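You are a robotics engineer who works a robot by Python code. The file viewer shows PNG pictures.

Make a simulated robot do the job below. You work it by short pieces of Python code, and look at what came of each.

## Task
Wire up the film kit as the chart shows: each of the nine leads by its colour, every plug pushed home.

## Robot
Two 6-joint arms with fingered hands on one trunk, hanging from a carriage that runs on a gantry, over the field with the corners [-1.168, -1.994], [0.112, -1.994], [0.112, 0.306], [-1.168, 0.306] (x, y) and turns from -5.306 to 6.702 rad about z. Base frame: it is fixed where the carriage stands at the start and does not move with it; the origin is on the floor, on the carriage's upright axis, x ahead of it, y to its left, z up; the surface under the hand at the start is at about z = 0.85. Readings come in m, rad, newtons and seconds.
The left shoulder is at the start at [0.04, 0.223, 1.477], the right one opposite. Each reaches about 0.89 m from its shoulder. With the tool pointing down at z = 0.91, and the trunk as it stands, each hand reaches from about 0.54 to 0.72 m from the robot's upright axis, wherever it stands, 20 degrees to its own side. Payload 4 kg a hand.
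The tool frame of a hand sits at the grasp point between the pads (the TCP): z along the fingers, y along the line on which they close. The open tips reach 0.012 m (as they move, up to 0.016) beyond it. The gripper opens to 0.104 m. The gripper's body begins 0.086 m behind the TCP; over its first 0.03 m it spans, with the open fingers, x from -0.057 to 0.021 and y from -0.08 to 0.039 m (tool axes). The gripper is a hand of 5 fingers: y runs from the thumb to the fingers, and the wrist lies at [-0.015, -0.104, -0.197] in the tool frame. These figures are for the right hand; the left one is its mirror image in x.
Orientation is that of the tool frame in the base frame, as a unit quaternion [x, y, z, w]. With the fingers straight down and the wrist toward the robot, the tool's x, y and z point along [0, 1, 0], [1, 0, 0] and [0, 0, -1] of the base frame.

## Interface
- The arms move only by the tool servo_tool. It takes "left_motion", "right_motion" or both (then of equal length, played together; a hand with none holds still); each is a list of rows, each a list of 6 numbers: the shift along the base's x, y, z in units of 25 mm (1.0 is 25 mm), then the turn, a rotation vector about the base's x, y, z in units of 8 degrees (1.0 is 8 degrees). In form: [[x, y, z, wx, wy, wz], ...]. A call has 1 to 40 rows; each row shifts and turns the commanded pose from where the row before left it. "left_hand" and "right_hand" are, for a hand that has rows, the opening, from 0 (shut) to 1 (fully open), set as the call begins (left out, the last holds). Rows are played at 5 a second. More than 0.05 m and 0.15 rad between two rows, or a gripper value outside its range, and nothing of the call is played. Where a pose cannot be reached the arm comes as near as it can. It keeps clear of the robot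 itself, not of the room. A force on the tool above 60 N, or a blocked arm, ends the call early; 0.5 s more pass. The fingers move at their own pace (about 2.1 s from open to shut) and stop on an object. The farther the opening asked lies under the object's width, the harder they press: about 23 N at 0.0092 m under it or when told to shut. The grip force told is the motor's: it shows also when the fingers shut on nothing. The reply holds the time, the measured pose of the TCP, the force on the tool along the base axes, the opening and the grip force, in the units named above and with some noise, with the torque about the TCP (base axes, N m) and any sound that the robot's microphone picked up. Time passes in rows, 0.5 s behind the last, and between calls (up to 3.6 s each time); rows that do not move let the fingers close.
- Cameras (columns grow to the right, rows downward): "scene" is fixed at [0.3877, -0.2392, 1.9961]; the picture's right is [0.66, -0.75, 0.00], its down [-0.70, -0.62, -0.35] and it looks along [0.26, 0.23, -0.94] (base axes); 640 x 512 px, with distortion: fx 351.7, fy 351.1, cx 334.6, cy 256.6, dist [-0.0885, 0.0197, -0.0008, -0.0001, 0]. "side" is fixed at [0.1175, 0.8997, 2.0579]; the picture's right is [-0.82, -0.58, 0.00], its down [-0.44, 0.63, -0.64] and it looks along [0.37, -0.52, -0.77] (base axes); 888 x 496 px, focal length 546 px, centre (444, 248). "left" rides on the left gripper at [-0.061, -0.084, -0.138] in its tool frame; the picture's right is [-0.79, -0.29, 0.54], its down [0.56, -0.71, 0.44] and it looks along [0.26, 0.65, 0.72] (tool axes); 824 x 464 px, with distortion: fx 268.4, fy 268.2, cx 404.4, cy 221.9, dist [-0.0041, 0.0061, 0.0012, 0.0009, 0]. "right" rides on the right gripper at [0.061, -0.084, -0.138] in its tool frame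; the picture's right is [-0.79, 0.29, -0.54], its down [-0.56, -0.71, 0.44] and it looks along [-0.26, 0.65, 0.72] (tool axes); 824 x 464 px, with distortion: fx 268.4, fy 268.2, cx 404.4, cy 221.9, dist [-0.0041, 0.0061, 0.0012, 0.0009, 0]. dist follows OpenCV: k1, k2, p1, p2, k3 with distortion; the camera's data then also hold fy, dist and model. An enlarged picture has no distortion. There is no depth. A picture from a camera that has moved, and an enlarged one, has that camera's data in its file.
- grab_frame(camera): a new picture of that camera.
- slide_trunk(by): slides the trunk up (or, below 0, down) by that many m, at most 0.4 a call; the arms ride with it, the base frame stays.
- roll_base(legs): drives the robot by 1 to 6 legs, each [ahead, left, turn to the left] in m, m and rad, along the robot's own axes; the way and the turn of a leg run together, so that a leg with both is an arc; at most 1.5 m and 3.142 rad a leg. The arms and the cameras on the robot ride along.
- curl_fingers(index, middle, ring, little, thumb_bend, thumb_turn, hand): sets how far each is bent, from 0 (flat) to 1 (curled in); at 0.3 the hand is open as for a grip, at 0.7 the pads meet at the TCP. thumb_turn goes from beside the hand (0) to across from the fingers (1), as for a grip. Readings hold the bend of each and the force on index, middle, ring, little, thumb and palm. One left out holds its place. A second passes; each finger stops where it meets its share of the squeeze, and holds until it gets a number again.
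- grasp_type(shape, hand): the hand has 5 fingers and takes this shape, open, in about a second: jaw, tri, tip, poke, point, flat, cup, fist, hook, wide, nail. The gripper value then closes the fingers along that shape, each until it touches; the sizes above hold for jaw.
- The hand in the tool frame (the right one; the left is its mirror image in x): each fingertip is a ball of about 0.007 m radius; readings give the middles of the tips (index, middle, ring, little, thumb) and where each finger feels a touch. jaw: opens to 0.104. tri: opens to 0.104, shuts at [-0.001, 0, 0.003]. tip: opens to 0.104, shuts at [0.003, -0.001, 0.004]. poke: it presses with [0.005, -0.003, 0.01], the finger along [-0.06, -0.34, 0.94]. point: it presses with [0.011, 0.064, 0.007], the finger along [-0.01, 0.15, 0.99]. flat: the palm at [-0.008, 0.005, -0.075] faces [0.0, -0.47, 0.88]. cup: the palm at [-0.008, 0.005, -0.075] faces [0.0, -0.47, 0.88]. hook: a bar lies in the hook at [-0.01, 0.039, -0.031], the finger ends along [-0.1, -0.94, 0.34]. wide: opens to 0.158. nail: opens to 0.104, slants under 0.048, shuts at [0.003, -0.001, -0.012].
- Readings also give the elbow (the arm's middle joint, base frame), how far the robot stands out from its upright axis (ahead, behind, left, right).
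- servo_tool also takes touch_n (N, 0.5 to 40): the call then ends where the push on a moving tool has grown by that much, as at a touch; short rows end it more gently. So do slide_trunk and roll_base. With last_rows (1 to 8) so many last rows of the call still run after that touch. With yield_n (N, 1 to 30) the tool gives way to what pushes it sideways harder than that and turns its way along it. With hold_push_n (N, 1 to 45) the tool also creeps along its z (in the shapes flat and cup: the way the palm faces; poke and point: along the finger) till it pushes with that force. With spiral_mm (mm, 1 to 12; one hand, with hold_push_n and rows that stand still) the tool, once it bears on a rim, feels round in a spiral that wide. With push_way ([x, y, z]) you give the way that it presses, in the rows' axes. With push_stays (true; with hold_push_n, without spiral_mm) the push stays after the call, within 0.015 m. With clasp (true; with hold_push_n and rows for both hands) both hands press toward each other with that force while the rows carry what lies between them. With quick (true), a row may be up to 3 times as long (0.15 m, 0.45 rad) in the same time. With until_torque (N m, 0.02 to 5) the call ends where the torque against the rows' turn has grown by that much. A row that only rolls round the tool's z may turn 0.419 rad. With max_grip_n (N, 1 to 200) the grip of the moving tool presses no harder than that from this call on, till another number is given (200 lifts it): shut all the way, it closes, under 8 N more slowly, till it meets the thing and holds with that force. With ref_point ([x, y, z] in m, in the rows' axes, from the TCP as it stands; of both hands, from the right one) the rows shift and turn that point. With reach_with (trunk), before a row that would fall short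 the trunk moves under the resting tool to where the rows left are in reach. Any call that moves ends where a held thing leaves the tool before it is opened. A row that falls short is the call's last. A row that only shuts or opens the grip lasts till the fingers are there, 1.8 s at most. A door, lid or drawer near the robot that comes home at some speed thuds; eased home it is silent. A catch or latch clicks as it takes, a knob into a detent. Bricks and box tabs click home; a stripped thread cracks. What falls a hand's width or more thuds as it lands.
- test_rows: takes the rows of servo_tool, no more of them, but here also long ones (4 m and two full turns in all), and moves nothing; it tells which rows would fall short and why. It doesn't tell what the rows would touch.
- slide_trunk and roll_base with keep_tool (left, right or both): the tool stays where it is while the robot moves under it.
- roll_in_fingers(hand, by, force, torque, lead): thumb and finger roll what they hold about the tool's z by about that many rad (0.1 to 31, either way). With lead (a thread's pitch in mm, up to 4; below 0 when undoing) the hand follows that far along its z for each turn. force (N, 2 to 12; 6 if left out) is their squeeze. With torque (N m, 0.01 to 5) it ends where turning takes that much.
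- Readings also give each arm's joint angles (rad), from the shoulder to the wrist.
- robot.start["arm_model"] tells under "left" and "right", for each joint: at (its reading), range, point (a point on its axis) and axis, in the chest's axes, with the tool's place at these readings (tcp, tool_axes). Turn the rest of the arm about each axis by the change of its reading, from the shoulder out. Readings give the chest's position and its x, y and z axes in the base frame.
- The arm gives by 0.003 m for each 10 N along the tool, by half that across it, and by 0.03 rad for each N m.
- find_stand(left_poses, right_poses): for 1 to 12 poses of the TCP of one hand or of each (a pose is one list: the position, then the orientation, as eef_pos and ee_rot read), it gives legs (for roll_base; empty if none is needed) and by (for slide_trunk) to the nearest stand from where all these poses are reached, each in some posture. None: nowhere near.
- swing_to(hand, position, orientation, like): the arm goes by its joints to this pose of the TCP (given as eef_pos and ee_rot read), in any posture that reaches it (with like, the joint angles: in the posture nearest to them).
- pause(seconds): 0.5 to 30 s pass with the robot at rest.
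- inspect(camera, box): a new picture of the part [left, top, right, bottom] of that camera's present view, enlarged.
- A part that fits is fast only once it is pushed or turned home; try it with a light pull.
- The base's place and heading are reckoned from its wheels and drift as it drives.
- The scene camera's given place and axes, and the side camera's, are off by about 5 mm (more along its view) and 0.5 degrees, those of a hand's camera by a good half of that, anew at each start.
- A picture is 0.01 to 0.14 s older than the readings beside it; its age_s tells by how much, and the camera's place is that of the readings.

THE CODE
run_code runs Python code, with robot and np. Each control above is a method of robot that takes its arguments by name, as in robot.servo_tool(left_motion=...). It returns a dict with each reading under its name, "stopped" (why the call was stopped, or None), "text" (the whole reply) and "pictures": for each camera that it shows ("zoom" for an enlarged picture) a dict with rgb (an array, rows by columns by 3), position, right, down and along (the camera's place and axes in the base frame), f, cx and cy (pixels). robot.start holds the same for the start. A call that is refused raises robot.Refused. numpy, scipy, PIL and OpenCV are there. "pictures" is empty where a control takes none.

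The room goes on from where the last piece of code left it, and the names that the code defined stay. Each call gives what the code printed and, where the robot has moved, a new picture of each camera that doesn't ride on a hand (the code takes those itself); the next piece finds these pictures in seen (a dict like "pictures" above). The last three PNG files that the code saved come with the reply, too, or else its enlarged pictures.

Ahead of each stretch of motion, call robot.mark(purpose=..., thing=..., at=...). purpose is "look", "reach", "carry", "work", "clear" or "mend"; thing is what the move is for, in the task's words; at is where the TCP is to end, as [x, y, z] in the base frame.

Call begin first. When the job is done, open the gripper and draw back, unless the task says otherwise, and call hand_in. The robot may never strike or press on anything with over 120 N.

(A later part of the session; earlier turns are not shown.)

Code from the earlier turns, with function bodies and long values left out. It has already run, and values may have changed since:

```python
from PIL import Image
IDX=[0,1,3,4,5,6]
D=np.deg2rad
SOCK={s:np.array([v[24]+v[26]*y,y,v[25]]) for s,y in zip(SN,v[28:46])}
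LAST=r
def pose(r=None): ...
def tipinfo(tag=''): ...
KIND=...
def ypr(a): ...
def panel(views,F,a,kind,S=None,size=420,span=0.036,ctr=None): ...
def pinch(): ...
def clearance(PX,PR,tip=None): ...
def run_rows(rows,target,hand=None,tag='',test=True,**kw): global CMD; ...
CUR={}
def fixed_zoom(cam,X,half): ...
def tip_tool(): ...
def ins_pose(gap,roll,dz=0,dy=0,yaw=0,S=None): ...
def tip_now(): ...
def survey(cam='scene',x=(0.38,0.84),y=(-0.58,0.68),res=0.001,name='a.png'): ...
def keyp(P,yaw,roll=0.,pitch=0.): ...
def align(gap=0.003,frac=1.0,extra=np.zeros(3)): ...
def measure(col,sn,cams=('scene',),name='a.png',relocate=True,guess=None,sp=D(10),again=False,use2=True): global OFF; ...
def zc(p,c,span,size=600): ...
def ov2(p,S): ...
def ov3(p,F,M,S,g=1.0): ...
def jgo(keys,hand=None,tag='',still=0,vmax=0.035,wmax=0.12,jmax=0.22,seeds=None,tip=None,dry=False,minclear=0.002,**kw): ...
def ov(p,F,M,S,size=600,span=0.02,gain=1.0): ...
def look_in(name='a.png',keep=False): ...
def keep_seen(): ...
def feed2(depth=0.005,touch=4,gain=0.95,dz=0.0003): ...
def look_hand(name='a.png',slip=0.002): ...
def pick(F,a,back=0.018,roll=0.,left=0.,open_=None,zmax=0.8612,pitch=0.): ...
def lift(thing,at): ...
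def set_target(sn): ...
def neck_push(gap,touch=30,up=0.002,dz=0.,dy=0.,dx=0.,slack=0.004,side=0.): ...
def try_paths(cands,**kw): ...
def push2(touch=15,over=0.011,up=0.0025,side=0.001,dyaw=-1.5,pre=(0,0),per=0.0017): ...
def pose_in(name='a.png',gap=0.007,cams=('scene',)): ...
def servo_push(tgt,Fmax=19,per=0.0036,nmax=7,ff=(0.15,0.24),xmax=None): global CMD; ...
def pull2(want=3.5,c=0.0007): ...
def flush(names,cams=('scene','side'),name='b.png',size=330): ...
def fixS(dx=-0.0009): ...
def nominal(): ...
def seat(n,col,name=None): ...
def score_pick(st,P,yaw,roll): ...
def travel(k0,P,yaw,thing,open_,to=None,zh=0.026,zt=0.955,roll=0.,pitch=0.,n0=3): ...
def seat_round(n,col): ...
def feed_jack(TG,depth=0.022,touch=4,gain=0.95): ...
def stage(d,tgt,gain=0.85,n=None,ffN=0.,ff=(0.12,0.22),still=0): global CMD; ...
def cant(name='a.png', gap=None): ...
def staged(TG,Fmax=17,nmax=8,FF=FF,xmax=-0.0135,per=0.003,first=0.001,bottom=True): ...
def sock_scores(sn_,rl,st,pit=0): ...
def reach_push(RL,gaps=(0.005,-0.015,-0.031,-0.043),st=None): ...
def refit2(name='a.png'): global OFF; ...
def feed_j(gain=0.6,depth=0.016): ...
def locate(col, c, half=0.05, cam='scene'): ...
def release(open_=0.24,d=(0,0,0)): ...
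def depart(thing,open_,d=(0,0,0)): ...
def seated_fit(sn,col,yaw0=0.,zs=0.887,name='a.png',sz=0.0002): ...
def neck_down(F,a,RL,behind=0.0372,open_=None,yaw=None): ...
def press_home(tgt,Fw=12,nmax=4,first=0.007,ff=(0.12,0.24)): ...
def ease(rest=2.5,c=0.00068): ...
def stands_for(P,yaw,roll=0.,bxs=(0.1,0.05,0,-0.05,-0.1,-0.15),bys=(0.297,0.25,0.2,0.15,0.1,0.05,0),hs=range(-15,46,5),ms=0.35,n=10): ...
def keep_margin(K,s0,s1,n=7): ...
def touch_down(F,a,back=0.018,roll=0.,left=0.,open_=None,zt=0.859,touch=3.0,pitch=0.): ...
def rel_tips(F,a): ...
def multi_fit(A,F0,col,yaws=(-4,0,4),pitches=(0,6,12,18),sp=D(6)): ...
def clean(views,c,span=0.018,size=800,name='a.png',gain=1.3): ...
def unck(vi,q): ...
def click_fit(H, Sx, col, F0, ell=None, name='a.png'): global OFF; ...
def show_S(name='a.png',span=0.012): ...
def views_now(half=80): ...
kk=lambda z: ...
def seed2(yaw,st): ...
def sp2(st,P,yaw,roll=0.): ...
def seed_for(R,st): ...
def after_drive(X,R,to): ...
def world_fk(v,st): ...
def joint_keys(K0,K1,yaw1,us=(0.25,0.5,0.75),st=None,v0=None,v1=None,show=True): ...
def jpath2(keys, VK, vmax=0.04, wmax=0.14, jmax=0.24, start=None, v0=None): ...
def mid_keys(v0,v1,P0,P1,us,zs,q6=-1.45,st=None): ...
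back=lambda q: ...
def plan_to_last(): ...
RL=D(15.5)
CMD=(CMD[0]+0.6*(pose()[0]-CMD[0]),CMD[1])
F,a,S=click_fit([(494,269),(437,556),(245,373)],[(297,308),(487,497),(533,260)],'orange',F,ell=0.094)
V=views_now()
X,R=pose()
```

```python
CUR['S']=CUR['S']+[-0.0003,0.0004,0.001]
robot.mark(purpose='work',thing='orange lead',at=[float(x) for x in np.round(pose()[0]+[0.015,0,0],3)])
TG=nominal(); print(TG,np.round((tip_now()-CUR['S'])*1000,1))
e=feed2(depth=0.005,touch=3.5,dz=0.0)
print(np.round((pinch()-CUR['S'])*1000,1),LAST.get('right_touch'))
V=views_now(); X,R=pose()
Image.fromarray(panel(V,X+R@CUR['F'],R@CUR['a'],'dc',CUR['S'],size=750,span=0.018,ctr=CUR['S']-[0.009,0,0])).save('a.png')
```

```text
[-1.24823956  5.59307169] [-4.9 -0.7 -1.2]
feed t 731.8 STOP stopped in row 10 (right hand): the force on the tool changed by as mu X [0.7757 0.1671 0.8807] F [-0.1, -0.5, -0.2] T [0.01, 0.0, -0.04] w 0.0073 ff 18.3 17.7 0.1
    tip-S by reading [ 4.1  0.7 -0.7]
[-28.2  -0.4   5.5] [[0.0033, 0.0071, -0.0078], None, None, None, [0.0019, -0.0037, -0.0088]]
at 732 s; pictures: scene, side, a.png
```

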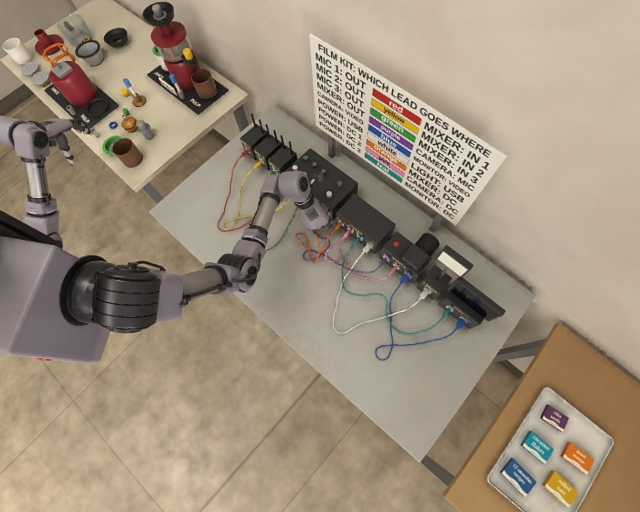

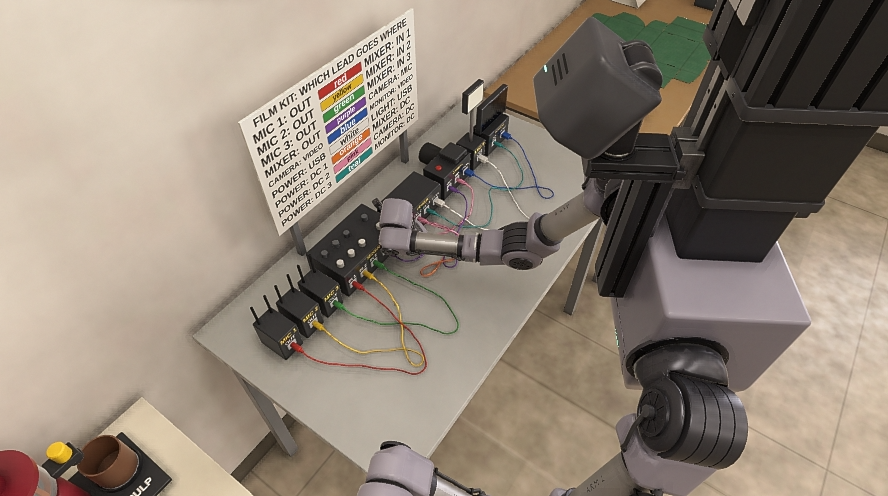

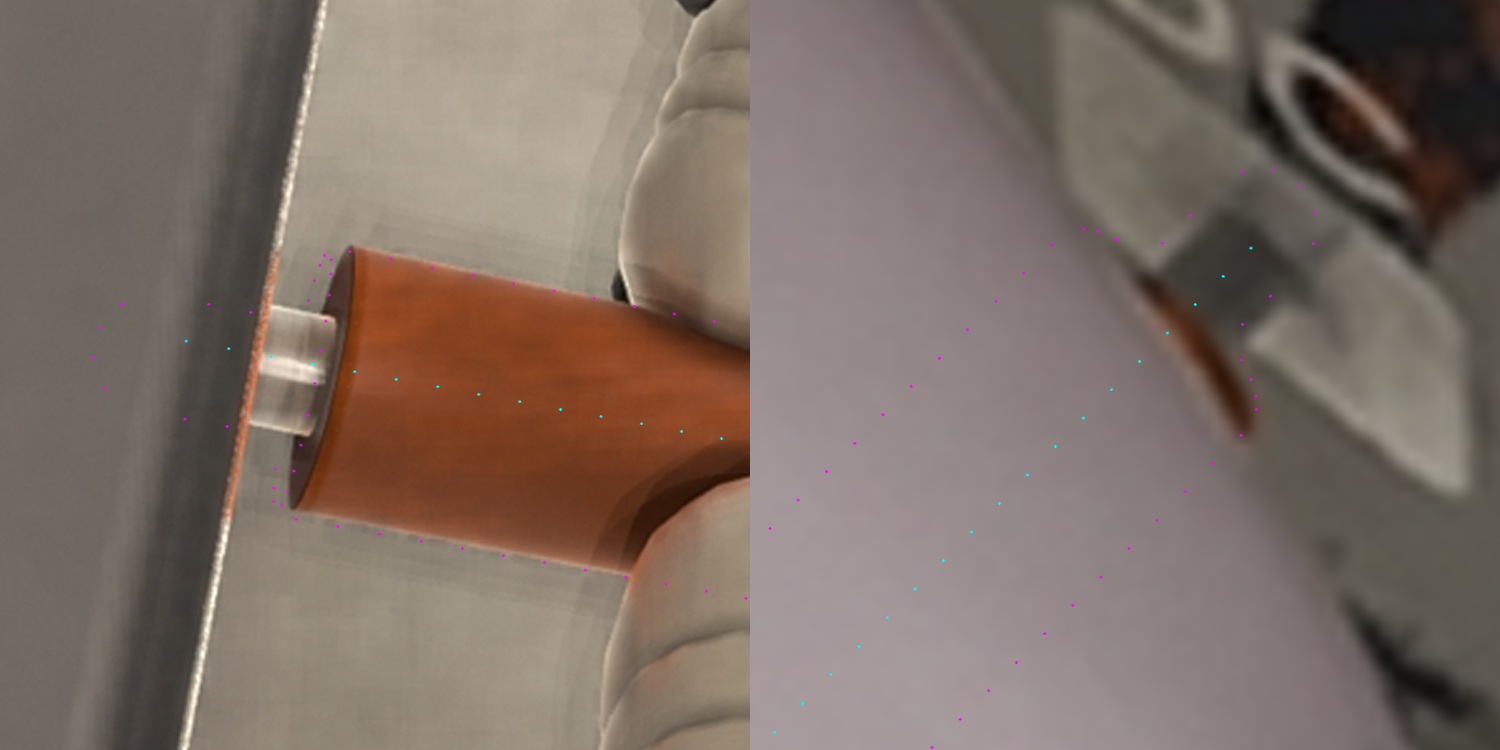

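```python
ok=staged(TG+[-0.3,-0.2],FF=(0.12,0.3),first=0.003,xmax=-0.016,nmax=7,Fmax=16); print(ok,LAST.get('right_touch'))
V=views_now(); Image.fromarray(np.hstack([zc(p,CUR['S']-[0.012,0,0],0.03,600) for p in V])).save('a.png')
```

```text
t 732.7 F [-3.7, 0.3, 0.3] pinch-S [-27.3  -1.5   4.3]  
    t 733.5 F [-6.7, -1.7, -0.6] pinch-S [-26.5  -2.7   6.6]  
    t 734.2 F [-9.9, -2.0, -0.2] pinch-S [-24.9  -1.2   6. ]  
    t 734.9 F [-8.9, -0.1, 0.2] pinch-S [-20.5  -0.9   5.9] snap 
    t 735.5 F [-11.4, -0.4, 2.1] pinch-S [-19.3  -0.6   6. ]  
True [[0.0054, 0.0086, -0.0097], None, None, None, [0.0005, -0.0032, -0.0083]]
at 736 s; pictures: scene, side, a.png
```

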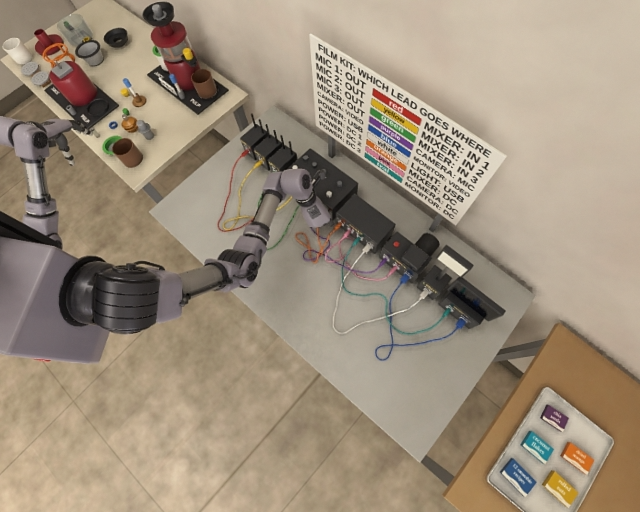

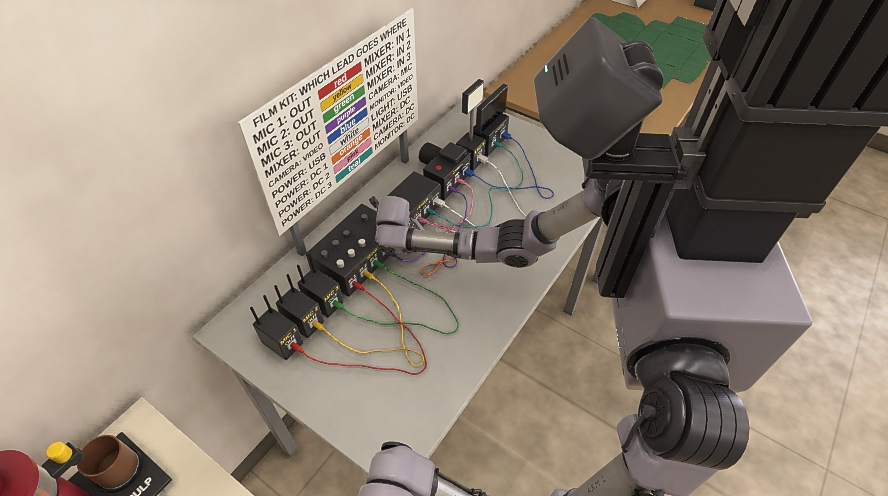

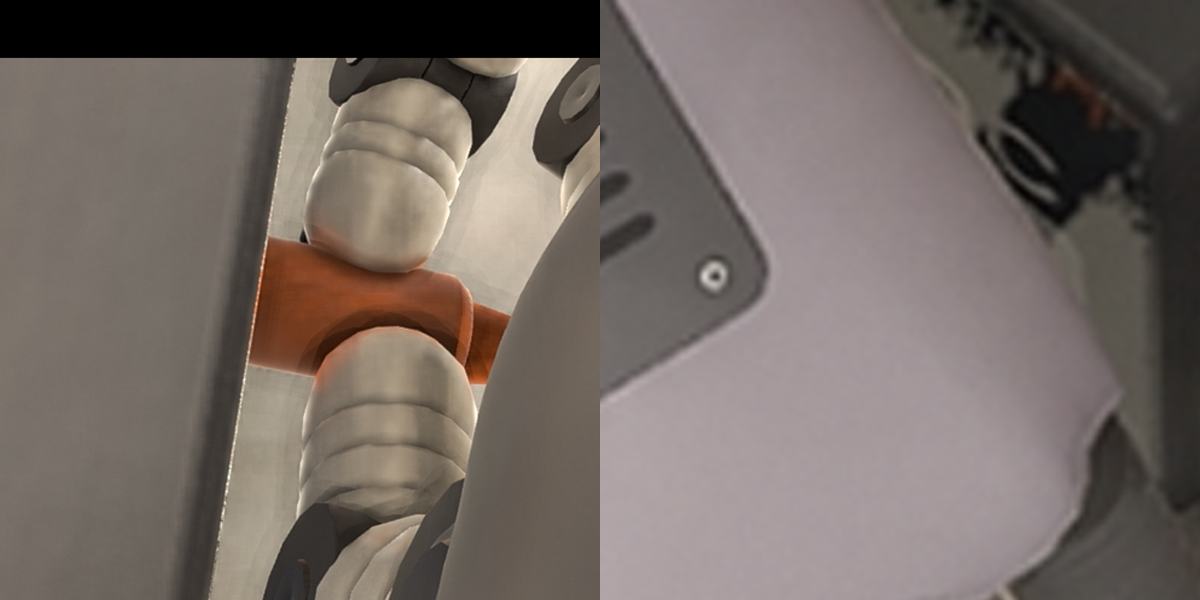

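```python
pull2(2.2,c=0.0007); print(np.round((pinch()-CUR['S'])*1000,1))
WIRE=dict(MIC1='red',MIC2='yellow',MIC3='green',IN1='red',IN2='yellow',IN3='green',MOUT='purple',MDC='orange',DC1='orange',DC2='pink',DC3='teal',PUSB='white',CMIC='purple',CDC='pink',CVID='blue',LUSB='white',MONDC='teal',MONVID='blue')
def all_seats():
    for n,c in WIRE.items():
        try: seat(n,c) if KIND[c] in('usb','hdmi') else seat_round(n,c)
        except Exception as ex: print(n,'not seen')
all_seats()
flush(['DC2','DC3','LUSB','MONDC','MONVID'],size=320,name='a.png')
```

```text
pull t 736.6   X [0.7828 0.1661 0.8828] F [2.5, 0.8, -2.3] T [0.04, 0.05, 0.09] w 0.0066 ff 20.8 22.0 0.1
    moved [-1.7 -1.5  1.1] mean F [2.31, 0.57, -1.17]
[-20.3  -1.4   7.2]
MIC1 red front - face (mm), scene and side [-0.3, -0.3]
MIC2 yellow front - face (mm), scene and side [0.1, -0.1]
MIC3 green front - face (mm), scene and side [-0.2, -0.3]
IN1 red front - face (mm), scene and side [None, -0.1]
IN2 yellow front - face (mm), scene and side [None, -0.0]
IN3 green front - face (mm), scene and side [None, -0.2]
MOUT purple front - face (mm), scene and side [None, -5.2]
MDC orange front - face (mm), scene and side [None, None]
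DC1 orange front - face (mm), scene and side [-0.1, None]
DC2 pink front - face (mm), scene and side [0.1, -0.2]
DC3 teal front - face (mm), scene and side [-0.4, -0.7]
PUSB [-0.1 -0.  -0.2] [-0.3 -0.5  0.7] [(120, 123), (112, 120)]
CMIC purple front - face (mm), scene and side [-0.3, -0.2]
CDC pink front - face (mm), scene and side [-0.2, -0.0]
CVID [-0.2 -0.1 -0.2] [ 0.3 -0.  -1.4] [(114, 123), (105, 120)]
LUSB [-0.3  0.4 -0.1] [-2.5 -0.6 -0.1] [(90, 92), (115, 120)]
MONDC teal front - face (mm), scene and side [-0.6, -0.4]
MONVID [-0.8  0.  -0.3] [-1.2 -1.3  0.5] [(116, 123), (108, 121)]
at 737 s; pictures: scene, side, a.png
```

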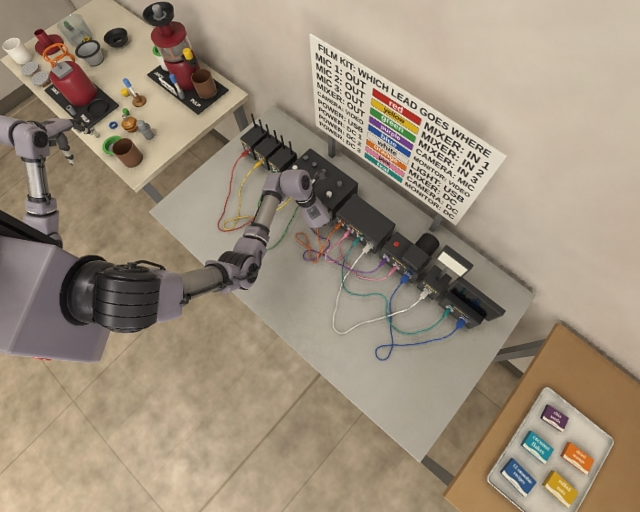

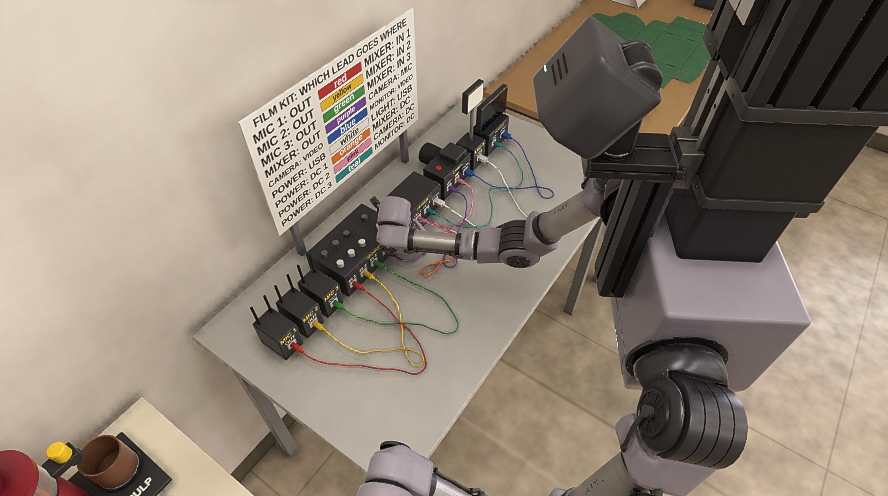

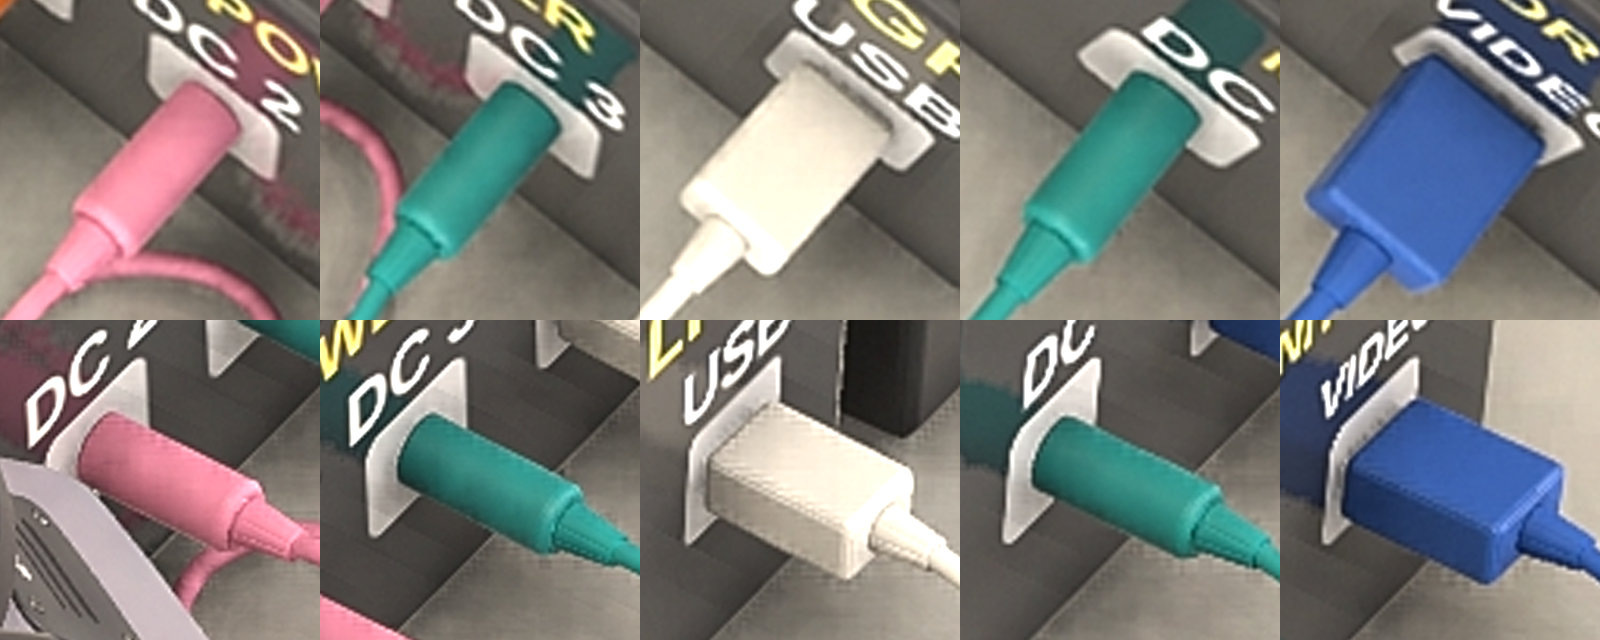

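```python
robot.mark(purpose='clear',thing='orange lead',at=[0.56,0.1,1.08])
release(0.16); CMD=pose()
X,R=pose(); ka=(X+[-0.003,0,0.012],R); k0=(X+[-0.012,0,0.045],R); k1=(X+[-0.04,-0.005,0.085],R)
jgo([ka,k0,k1],tag='up',vmax=0.03)
K=keyp([0.56,0.06,1.09],D(20),D(12))
jgo([K],hand=1.0,still=4,tag='back',vmax=0.035)
print(LAST['right_width'])
all_seats()
flush(['MIC1','MIC2','MIC3','IN1','IN2','IN3'],size=270,name='a.png')
flush(['MOUT','MDC','DC1','DC2','DC3','PUSB'],size=270,name='b.png')
flush(['CMIC','CDC','CVID','LUSB','MONDC','MONVID'],size=270,name='c.png')
```

```text
open t 738.3   X [0.7819 0.1654 0.8809] F [0.6, 0.8, -0.1] T [0.03, 0.0, 0.0] w 0.0167 ff 0.1 0.0 0.1
  path {'n': 6, 'margin': 0.05, 'min_q6': 1.62, 'max_q2': 0.27, 'elbow_z': 1.101, 'end': [0.31, 0.27, 1.53, -0.13, -1.95, 2.36]} clear ((0.005, 0, 2, 0), 0.056)
up t 740.0   X [0.7425 0.1615 0.9681] F [-0.1, -0.6, -0.4] T [0.01, -0.02, -0.01] w 0.0167 ff 0.0 0.0 0.1
    err mm [0.6 1.1 2.2] deg [-0.  -0.1 -0. ]
Traceback (most recent call last):
  File "code319", line 7, in <module>
    jgo([K],hand=1.0,still=4,tag='back',vmax=0.035)
    ~~~^^^^^^^^^^^^^^^^^^^^^^^^^^^^^^^^^^^^^^^^^^^^
  File "code131", line 2, in jgo
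    rows,PX,PR,info=jpath(keys,vmax,wmax,jmax,seeds); c=clearance(PX[1:],PR[1:],tip); c0=clearance(PX[:1],PR[:1],tip)[0][0]; print('  path',info,'clear',c)
                    ~~~~~^^^^^^^^^^^^^^^^^^^^^^^^^^^
  File "code56", line 13, in jpath
    assert mg>-0.002 or i==0,('ik',i,mg,v1); v=v1; V.append(v)
           ^^^^^^^^^^^^^^^^^
AssertionError: ('ik', 1, np.float64(-0.5044389143739457), array([-0.41396874,  0.73451715,  2.51327   ,  0.30178521, -2.00713   ,  2.66074626]))
at 740 s; pictures: scene, side
```

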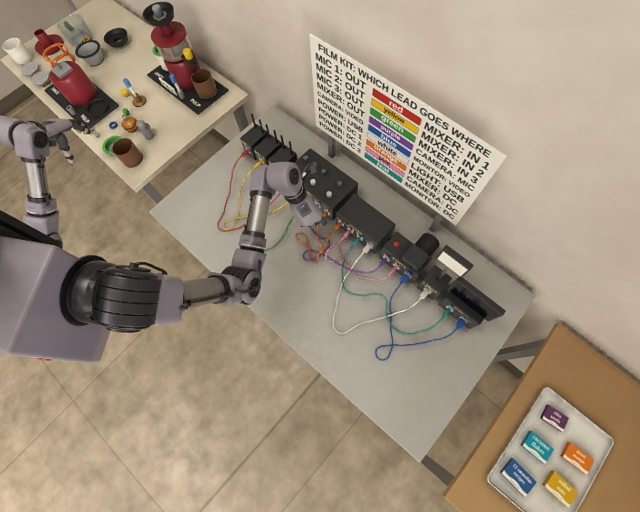

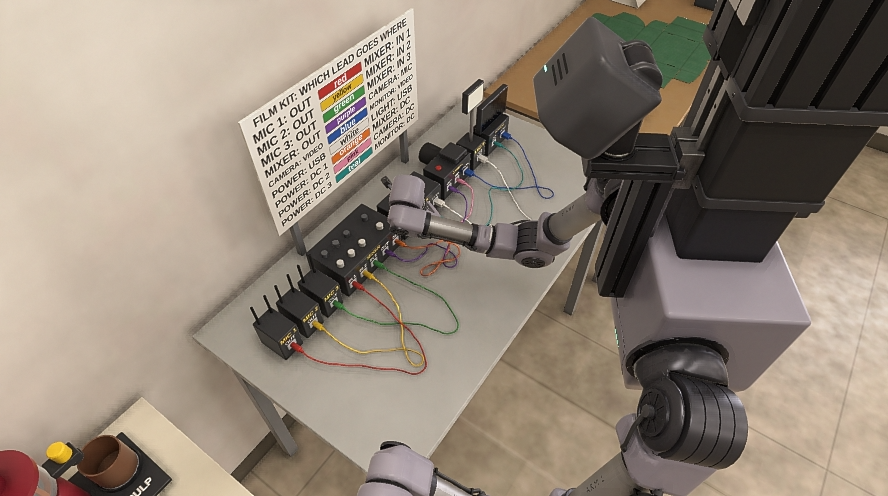

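```python
robot.mark(purpose='clear',thing='orange lead',at=[0.61,0.08,1.03])
v=np.array(LAST['right_joint angles'])[IDX]
ks,VM=mid_keys(v,v,[0.61,0.08,1.04],[0.61,0.08,1.04],(0.5,),(1.04,),q6=-1.65)
rows,PX,PR,info=jpath2(ks,VM,vmax=0.03); c=clearance(PX[1:],PR[1:]); print(info,c)
assert info['margin']>0.02 and c[0][0]>0.02 and info['elbow_z']>1.0
run_rows(rows+[[0]*6]*3,ks[-1],hand=1.0,tag='back')
print(LAST['right_width'])
all_seats()
flush(['MIC1','MIC2','MIC3','IN1','IN2','IN3'],size=270,name='a.png')
flush(['MOUT','MDC','DC1','DC2','DC3','PUSB'],size=270,name='b.png')
flush(['CMIC','CDC','CVID','LUSB','MONDC','MONVID'],size=270,name='c.png')
```

```text
0.5 [-0.53  0.63  2.35 -0.14 -1.65  2.35] [0.61 0.08 1.04] [ 33. -11.   3.]
{'n': 8, 'margin': 0.05, 'min_q6': 1.65, 'max_q2': 0.63, 'elbow_z': 1.078, 'end': [-0.53, 0.63, 2.35, -0.14, -1.65, 2.35], 'wrow': 0.117} ((0.07, 0, 0, 0), 0.128)
back t 742.3   X [0.6128 0.079  1.0282] F [0.1, 0.9, -0.5] T [-0.01, 0.01, 0.02] w 0.0934 ff 0.0 0.1 0.1
    err mm [-0.4 -0.5  1.3] deg [-0.1  0.   0. ]
0.0934
MIC1 red front - face (mm), scene and side [-0.3, -0.3]
MIC2 yellow front - face (mm), scene and side [0.1, -0.1]
MIC3 green front - face (mm), scene and side [-0.1, -0.3]
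IN1 red front - face (mm), scene and side [-0.1, -0.1]
IN2 yellow front - face (mm), scene and side [0.2, -0.0]
IN3 green front - face (mm), scene and side [-0.1, -0.2]
MOUT purple front - face (mm), scene and side [-0.1, -0.2]
MDC orange front - face (mm), scene and side [-0.0, -0.3]
DC1 orange front - face (mm), scene and side [-0.1, -0.3]
DC2 pink front - face (mm), scene and side [0.1, -0.2]
DC3 teal front - face (mm), scene and side [-0.4, -0.7]
PUSB [-0.1  0.  -0.2] [-0.2 -0.5  0.8] [(121, 123), (112, 120)]
CMIC purple front - face (mm), scene and side [-0.3, -0.2]
CDC pink front - face (mm), scene and side [-0.2, -0.0]
CVID [-0.2 -0.1 -0.3] [ 0.3 -0.  -1.4] [(114, 123), (105, 120)]
LUSB [-0.2  0.4 -0. ] [-2.5 -0.8 -0.2] [(90, 91), (115, 120)]
MONDC teal front - face (mm), scene and side [-0.6, -0.4]
MONVID [-0.8  0.  -0.3] [-1.2 -1.3  0.4] [(113, 123), (108, 121)]
at 750 s; pictures: scene, side, a.png, b.png, c.png
```

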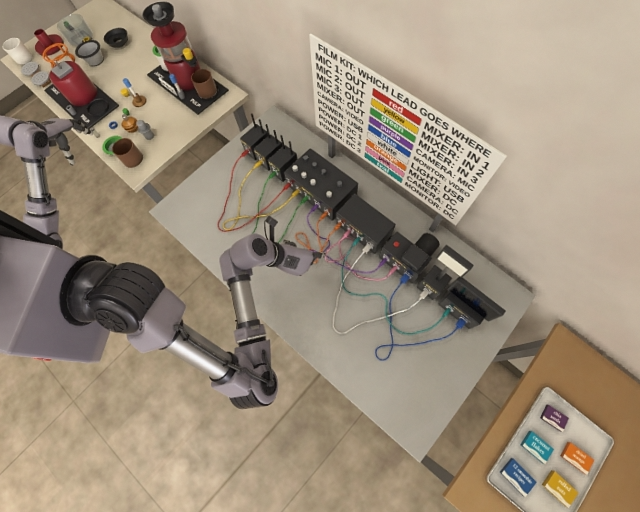

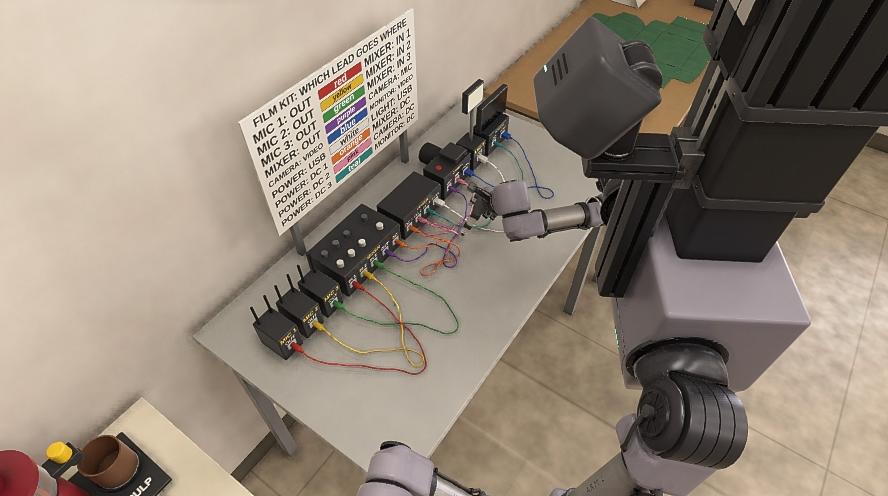

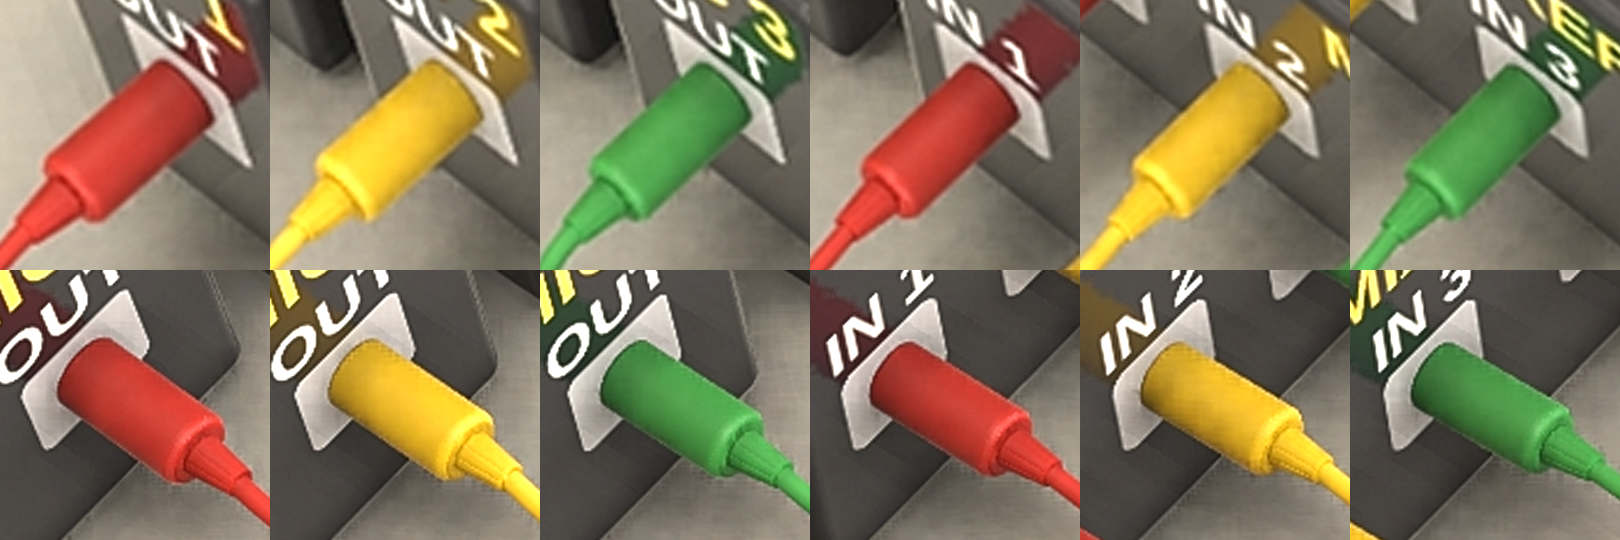

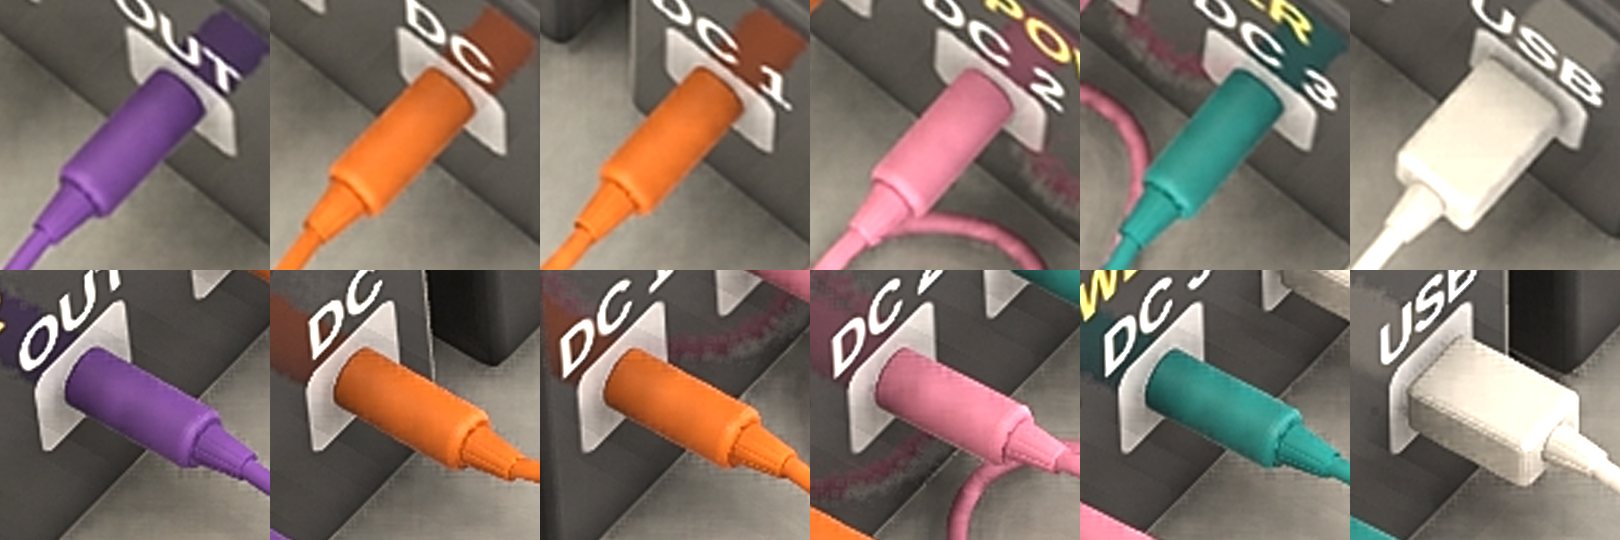

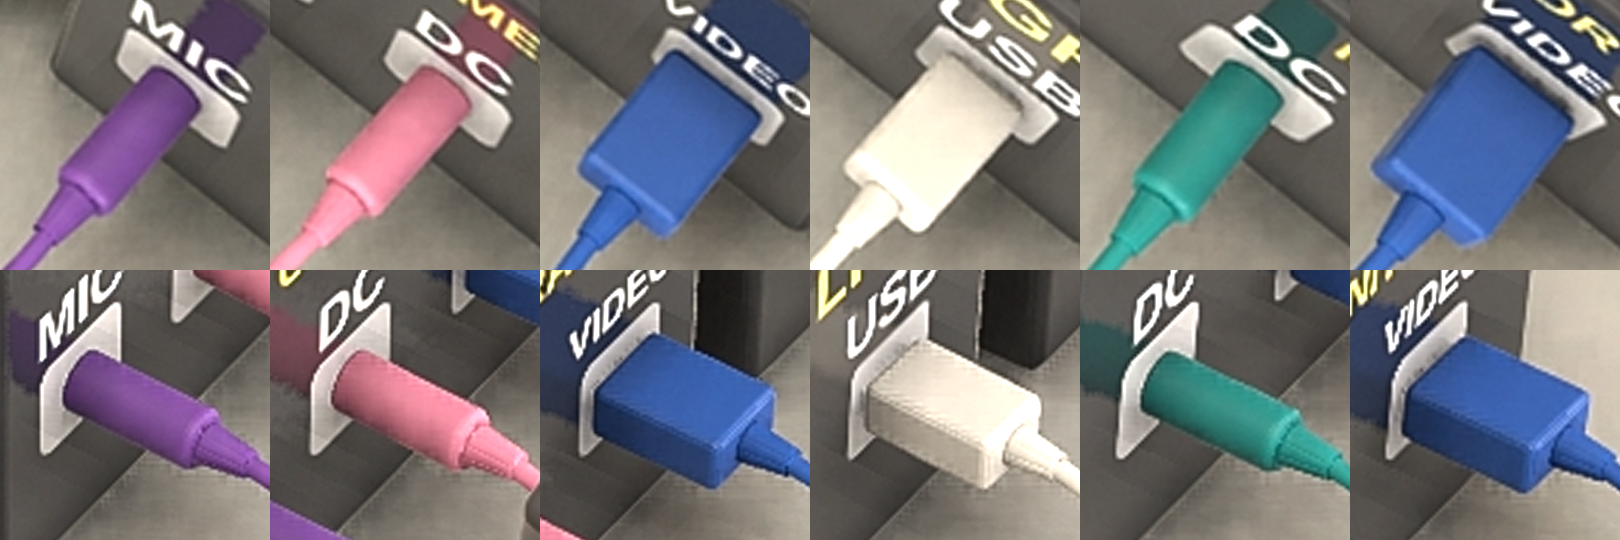

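```python
rows_=[]
for cam,h in (('scene',54),('side',74)):
    rows_.append(np.hstack([np.clip(np.mean([zc(fixed_zoom(cam,SOCK[n]-[0.004,0,0],h),SOCK[n]-[0.003,0,0],0.015,400).astype(np.float32) for i in range(2)],0)*1.3,0,255).astype(np.uint8) for n in ('CVID','MONVID','PUSB','LUSB')]))
Image.fromarray(np.vstack(rows_)).save('a.png')
T=survey('scene',x=(0.46,0.9),y=(-0.5,0.66),res=0.0007,name='b.png')
r=robot.inspect(camera='scene',box=[300,30,515,230]); Image.fromarray(r['pictures']['zoom']['rgb']).save('c.png')
```

```text
at 755 s; pictures: a.png, b.png, c.png
```

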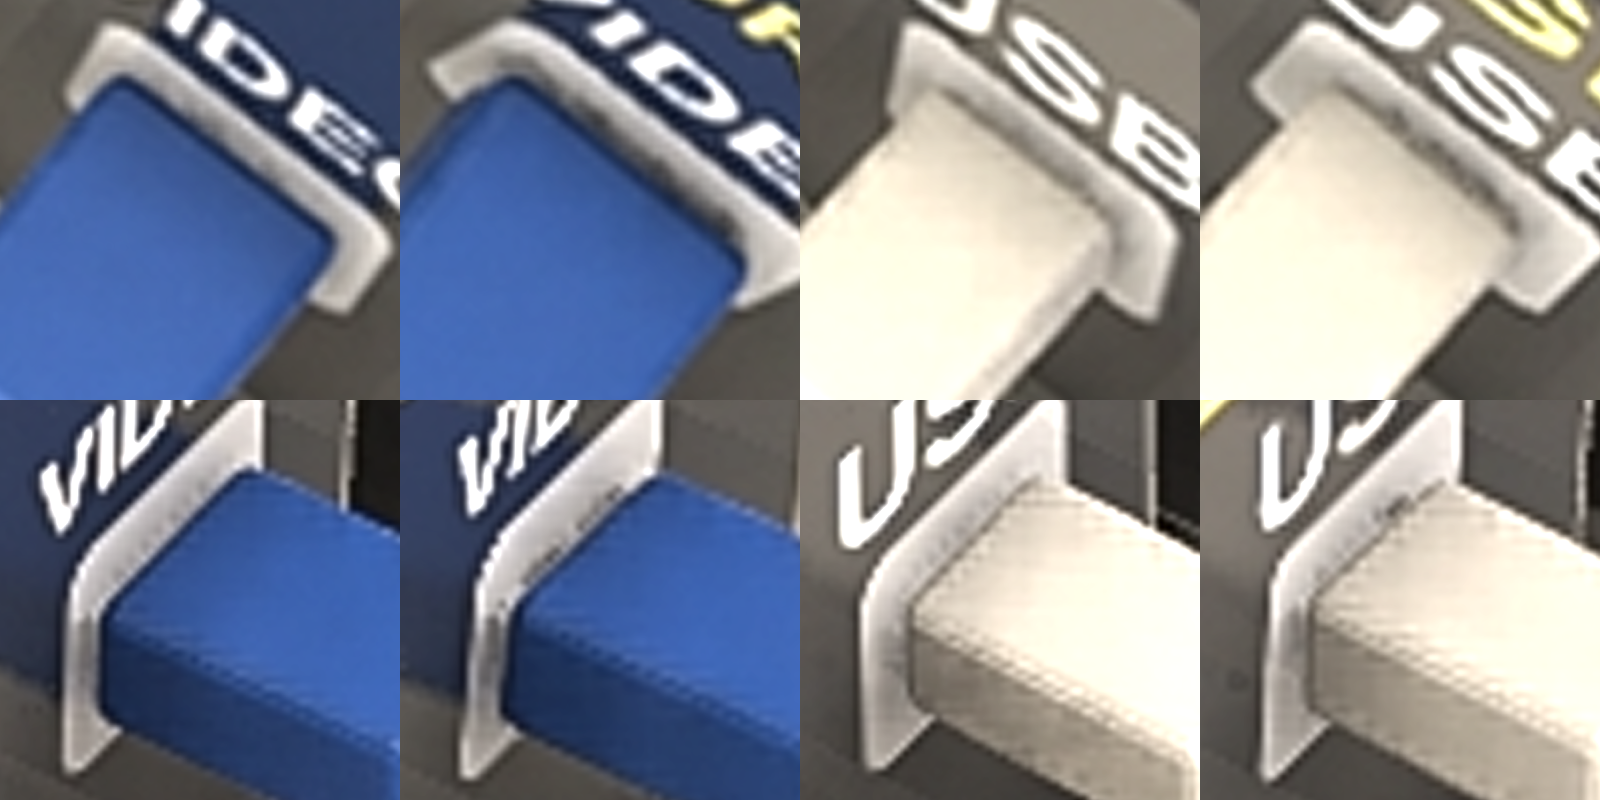

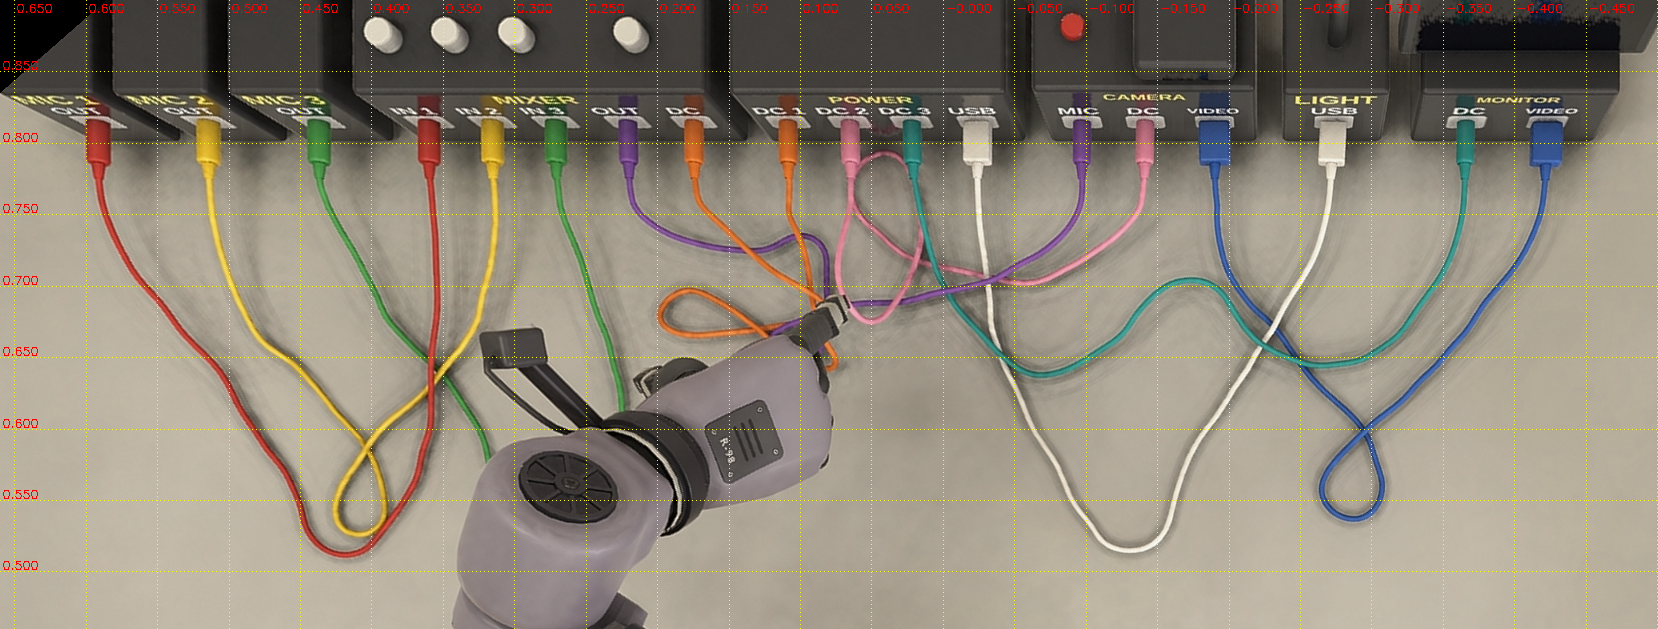

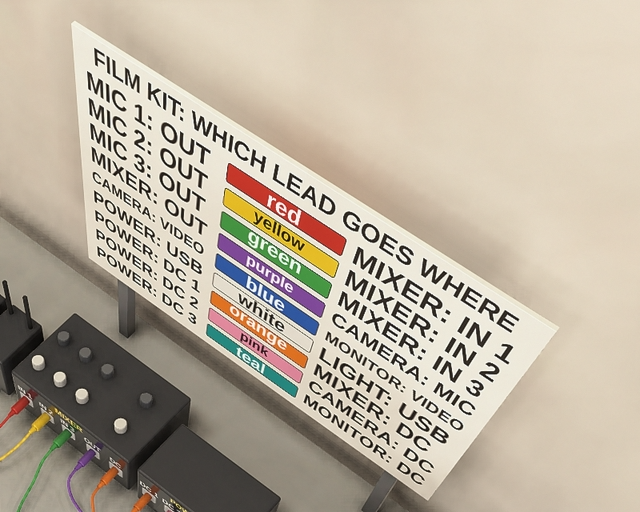

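Request:
hand_in()

```text
Handed in.
```

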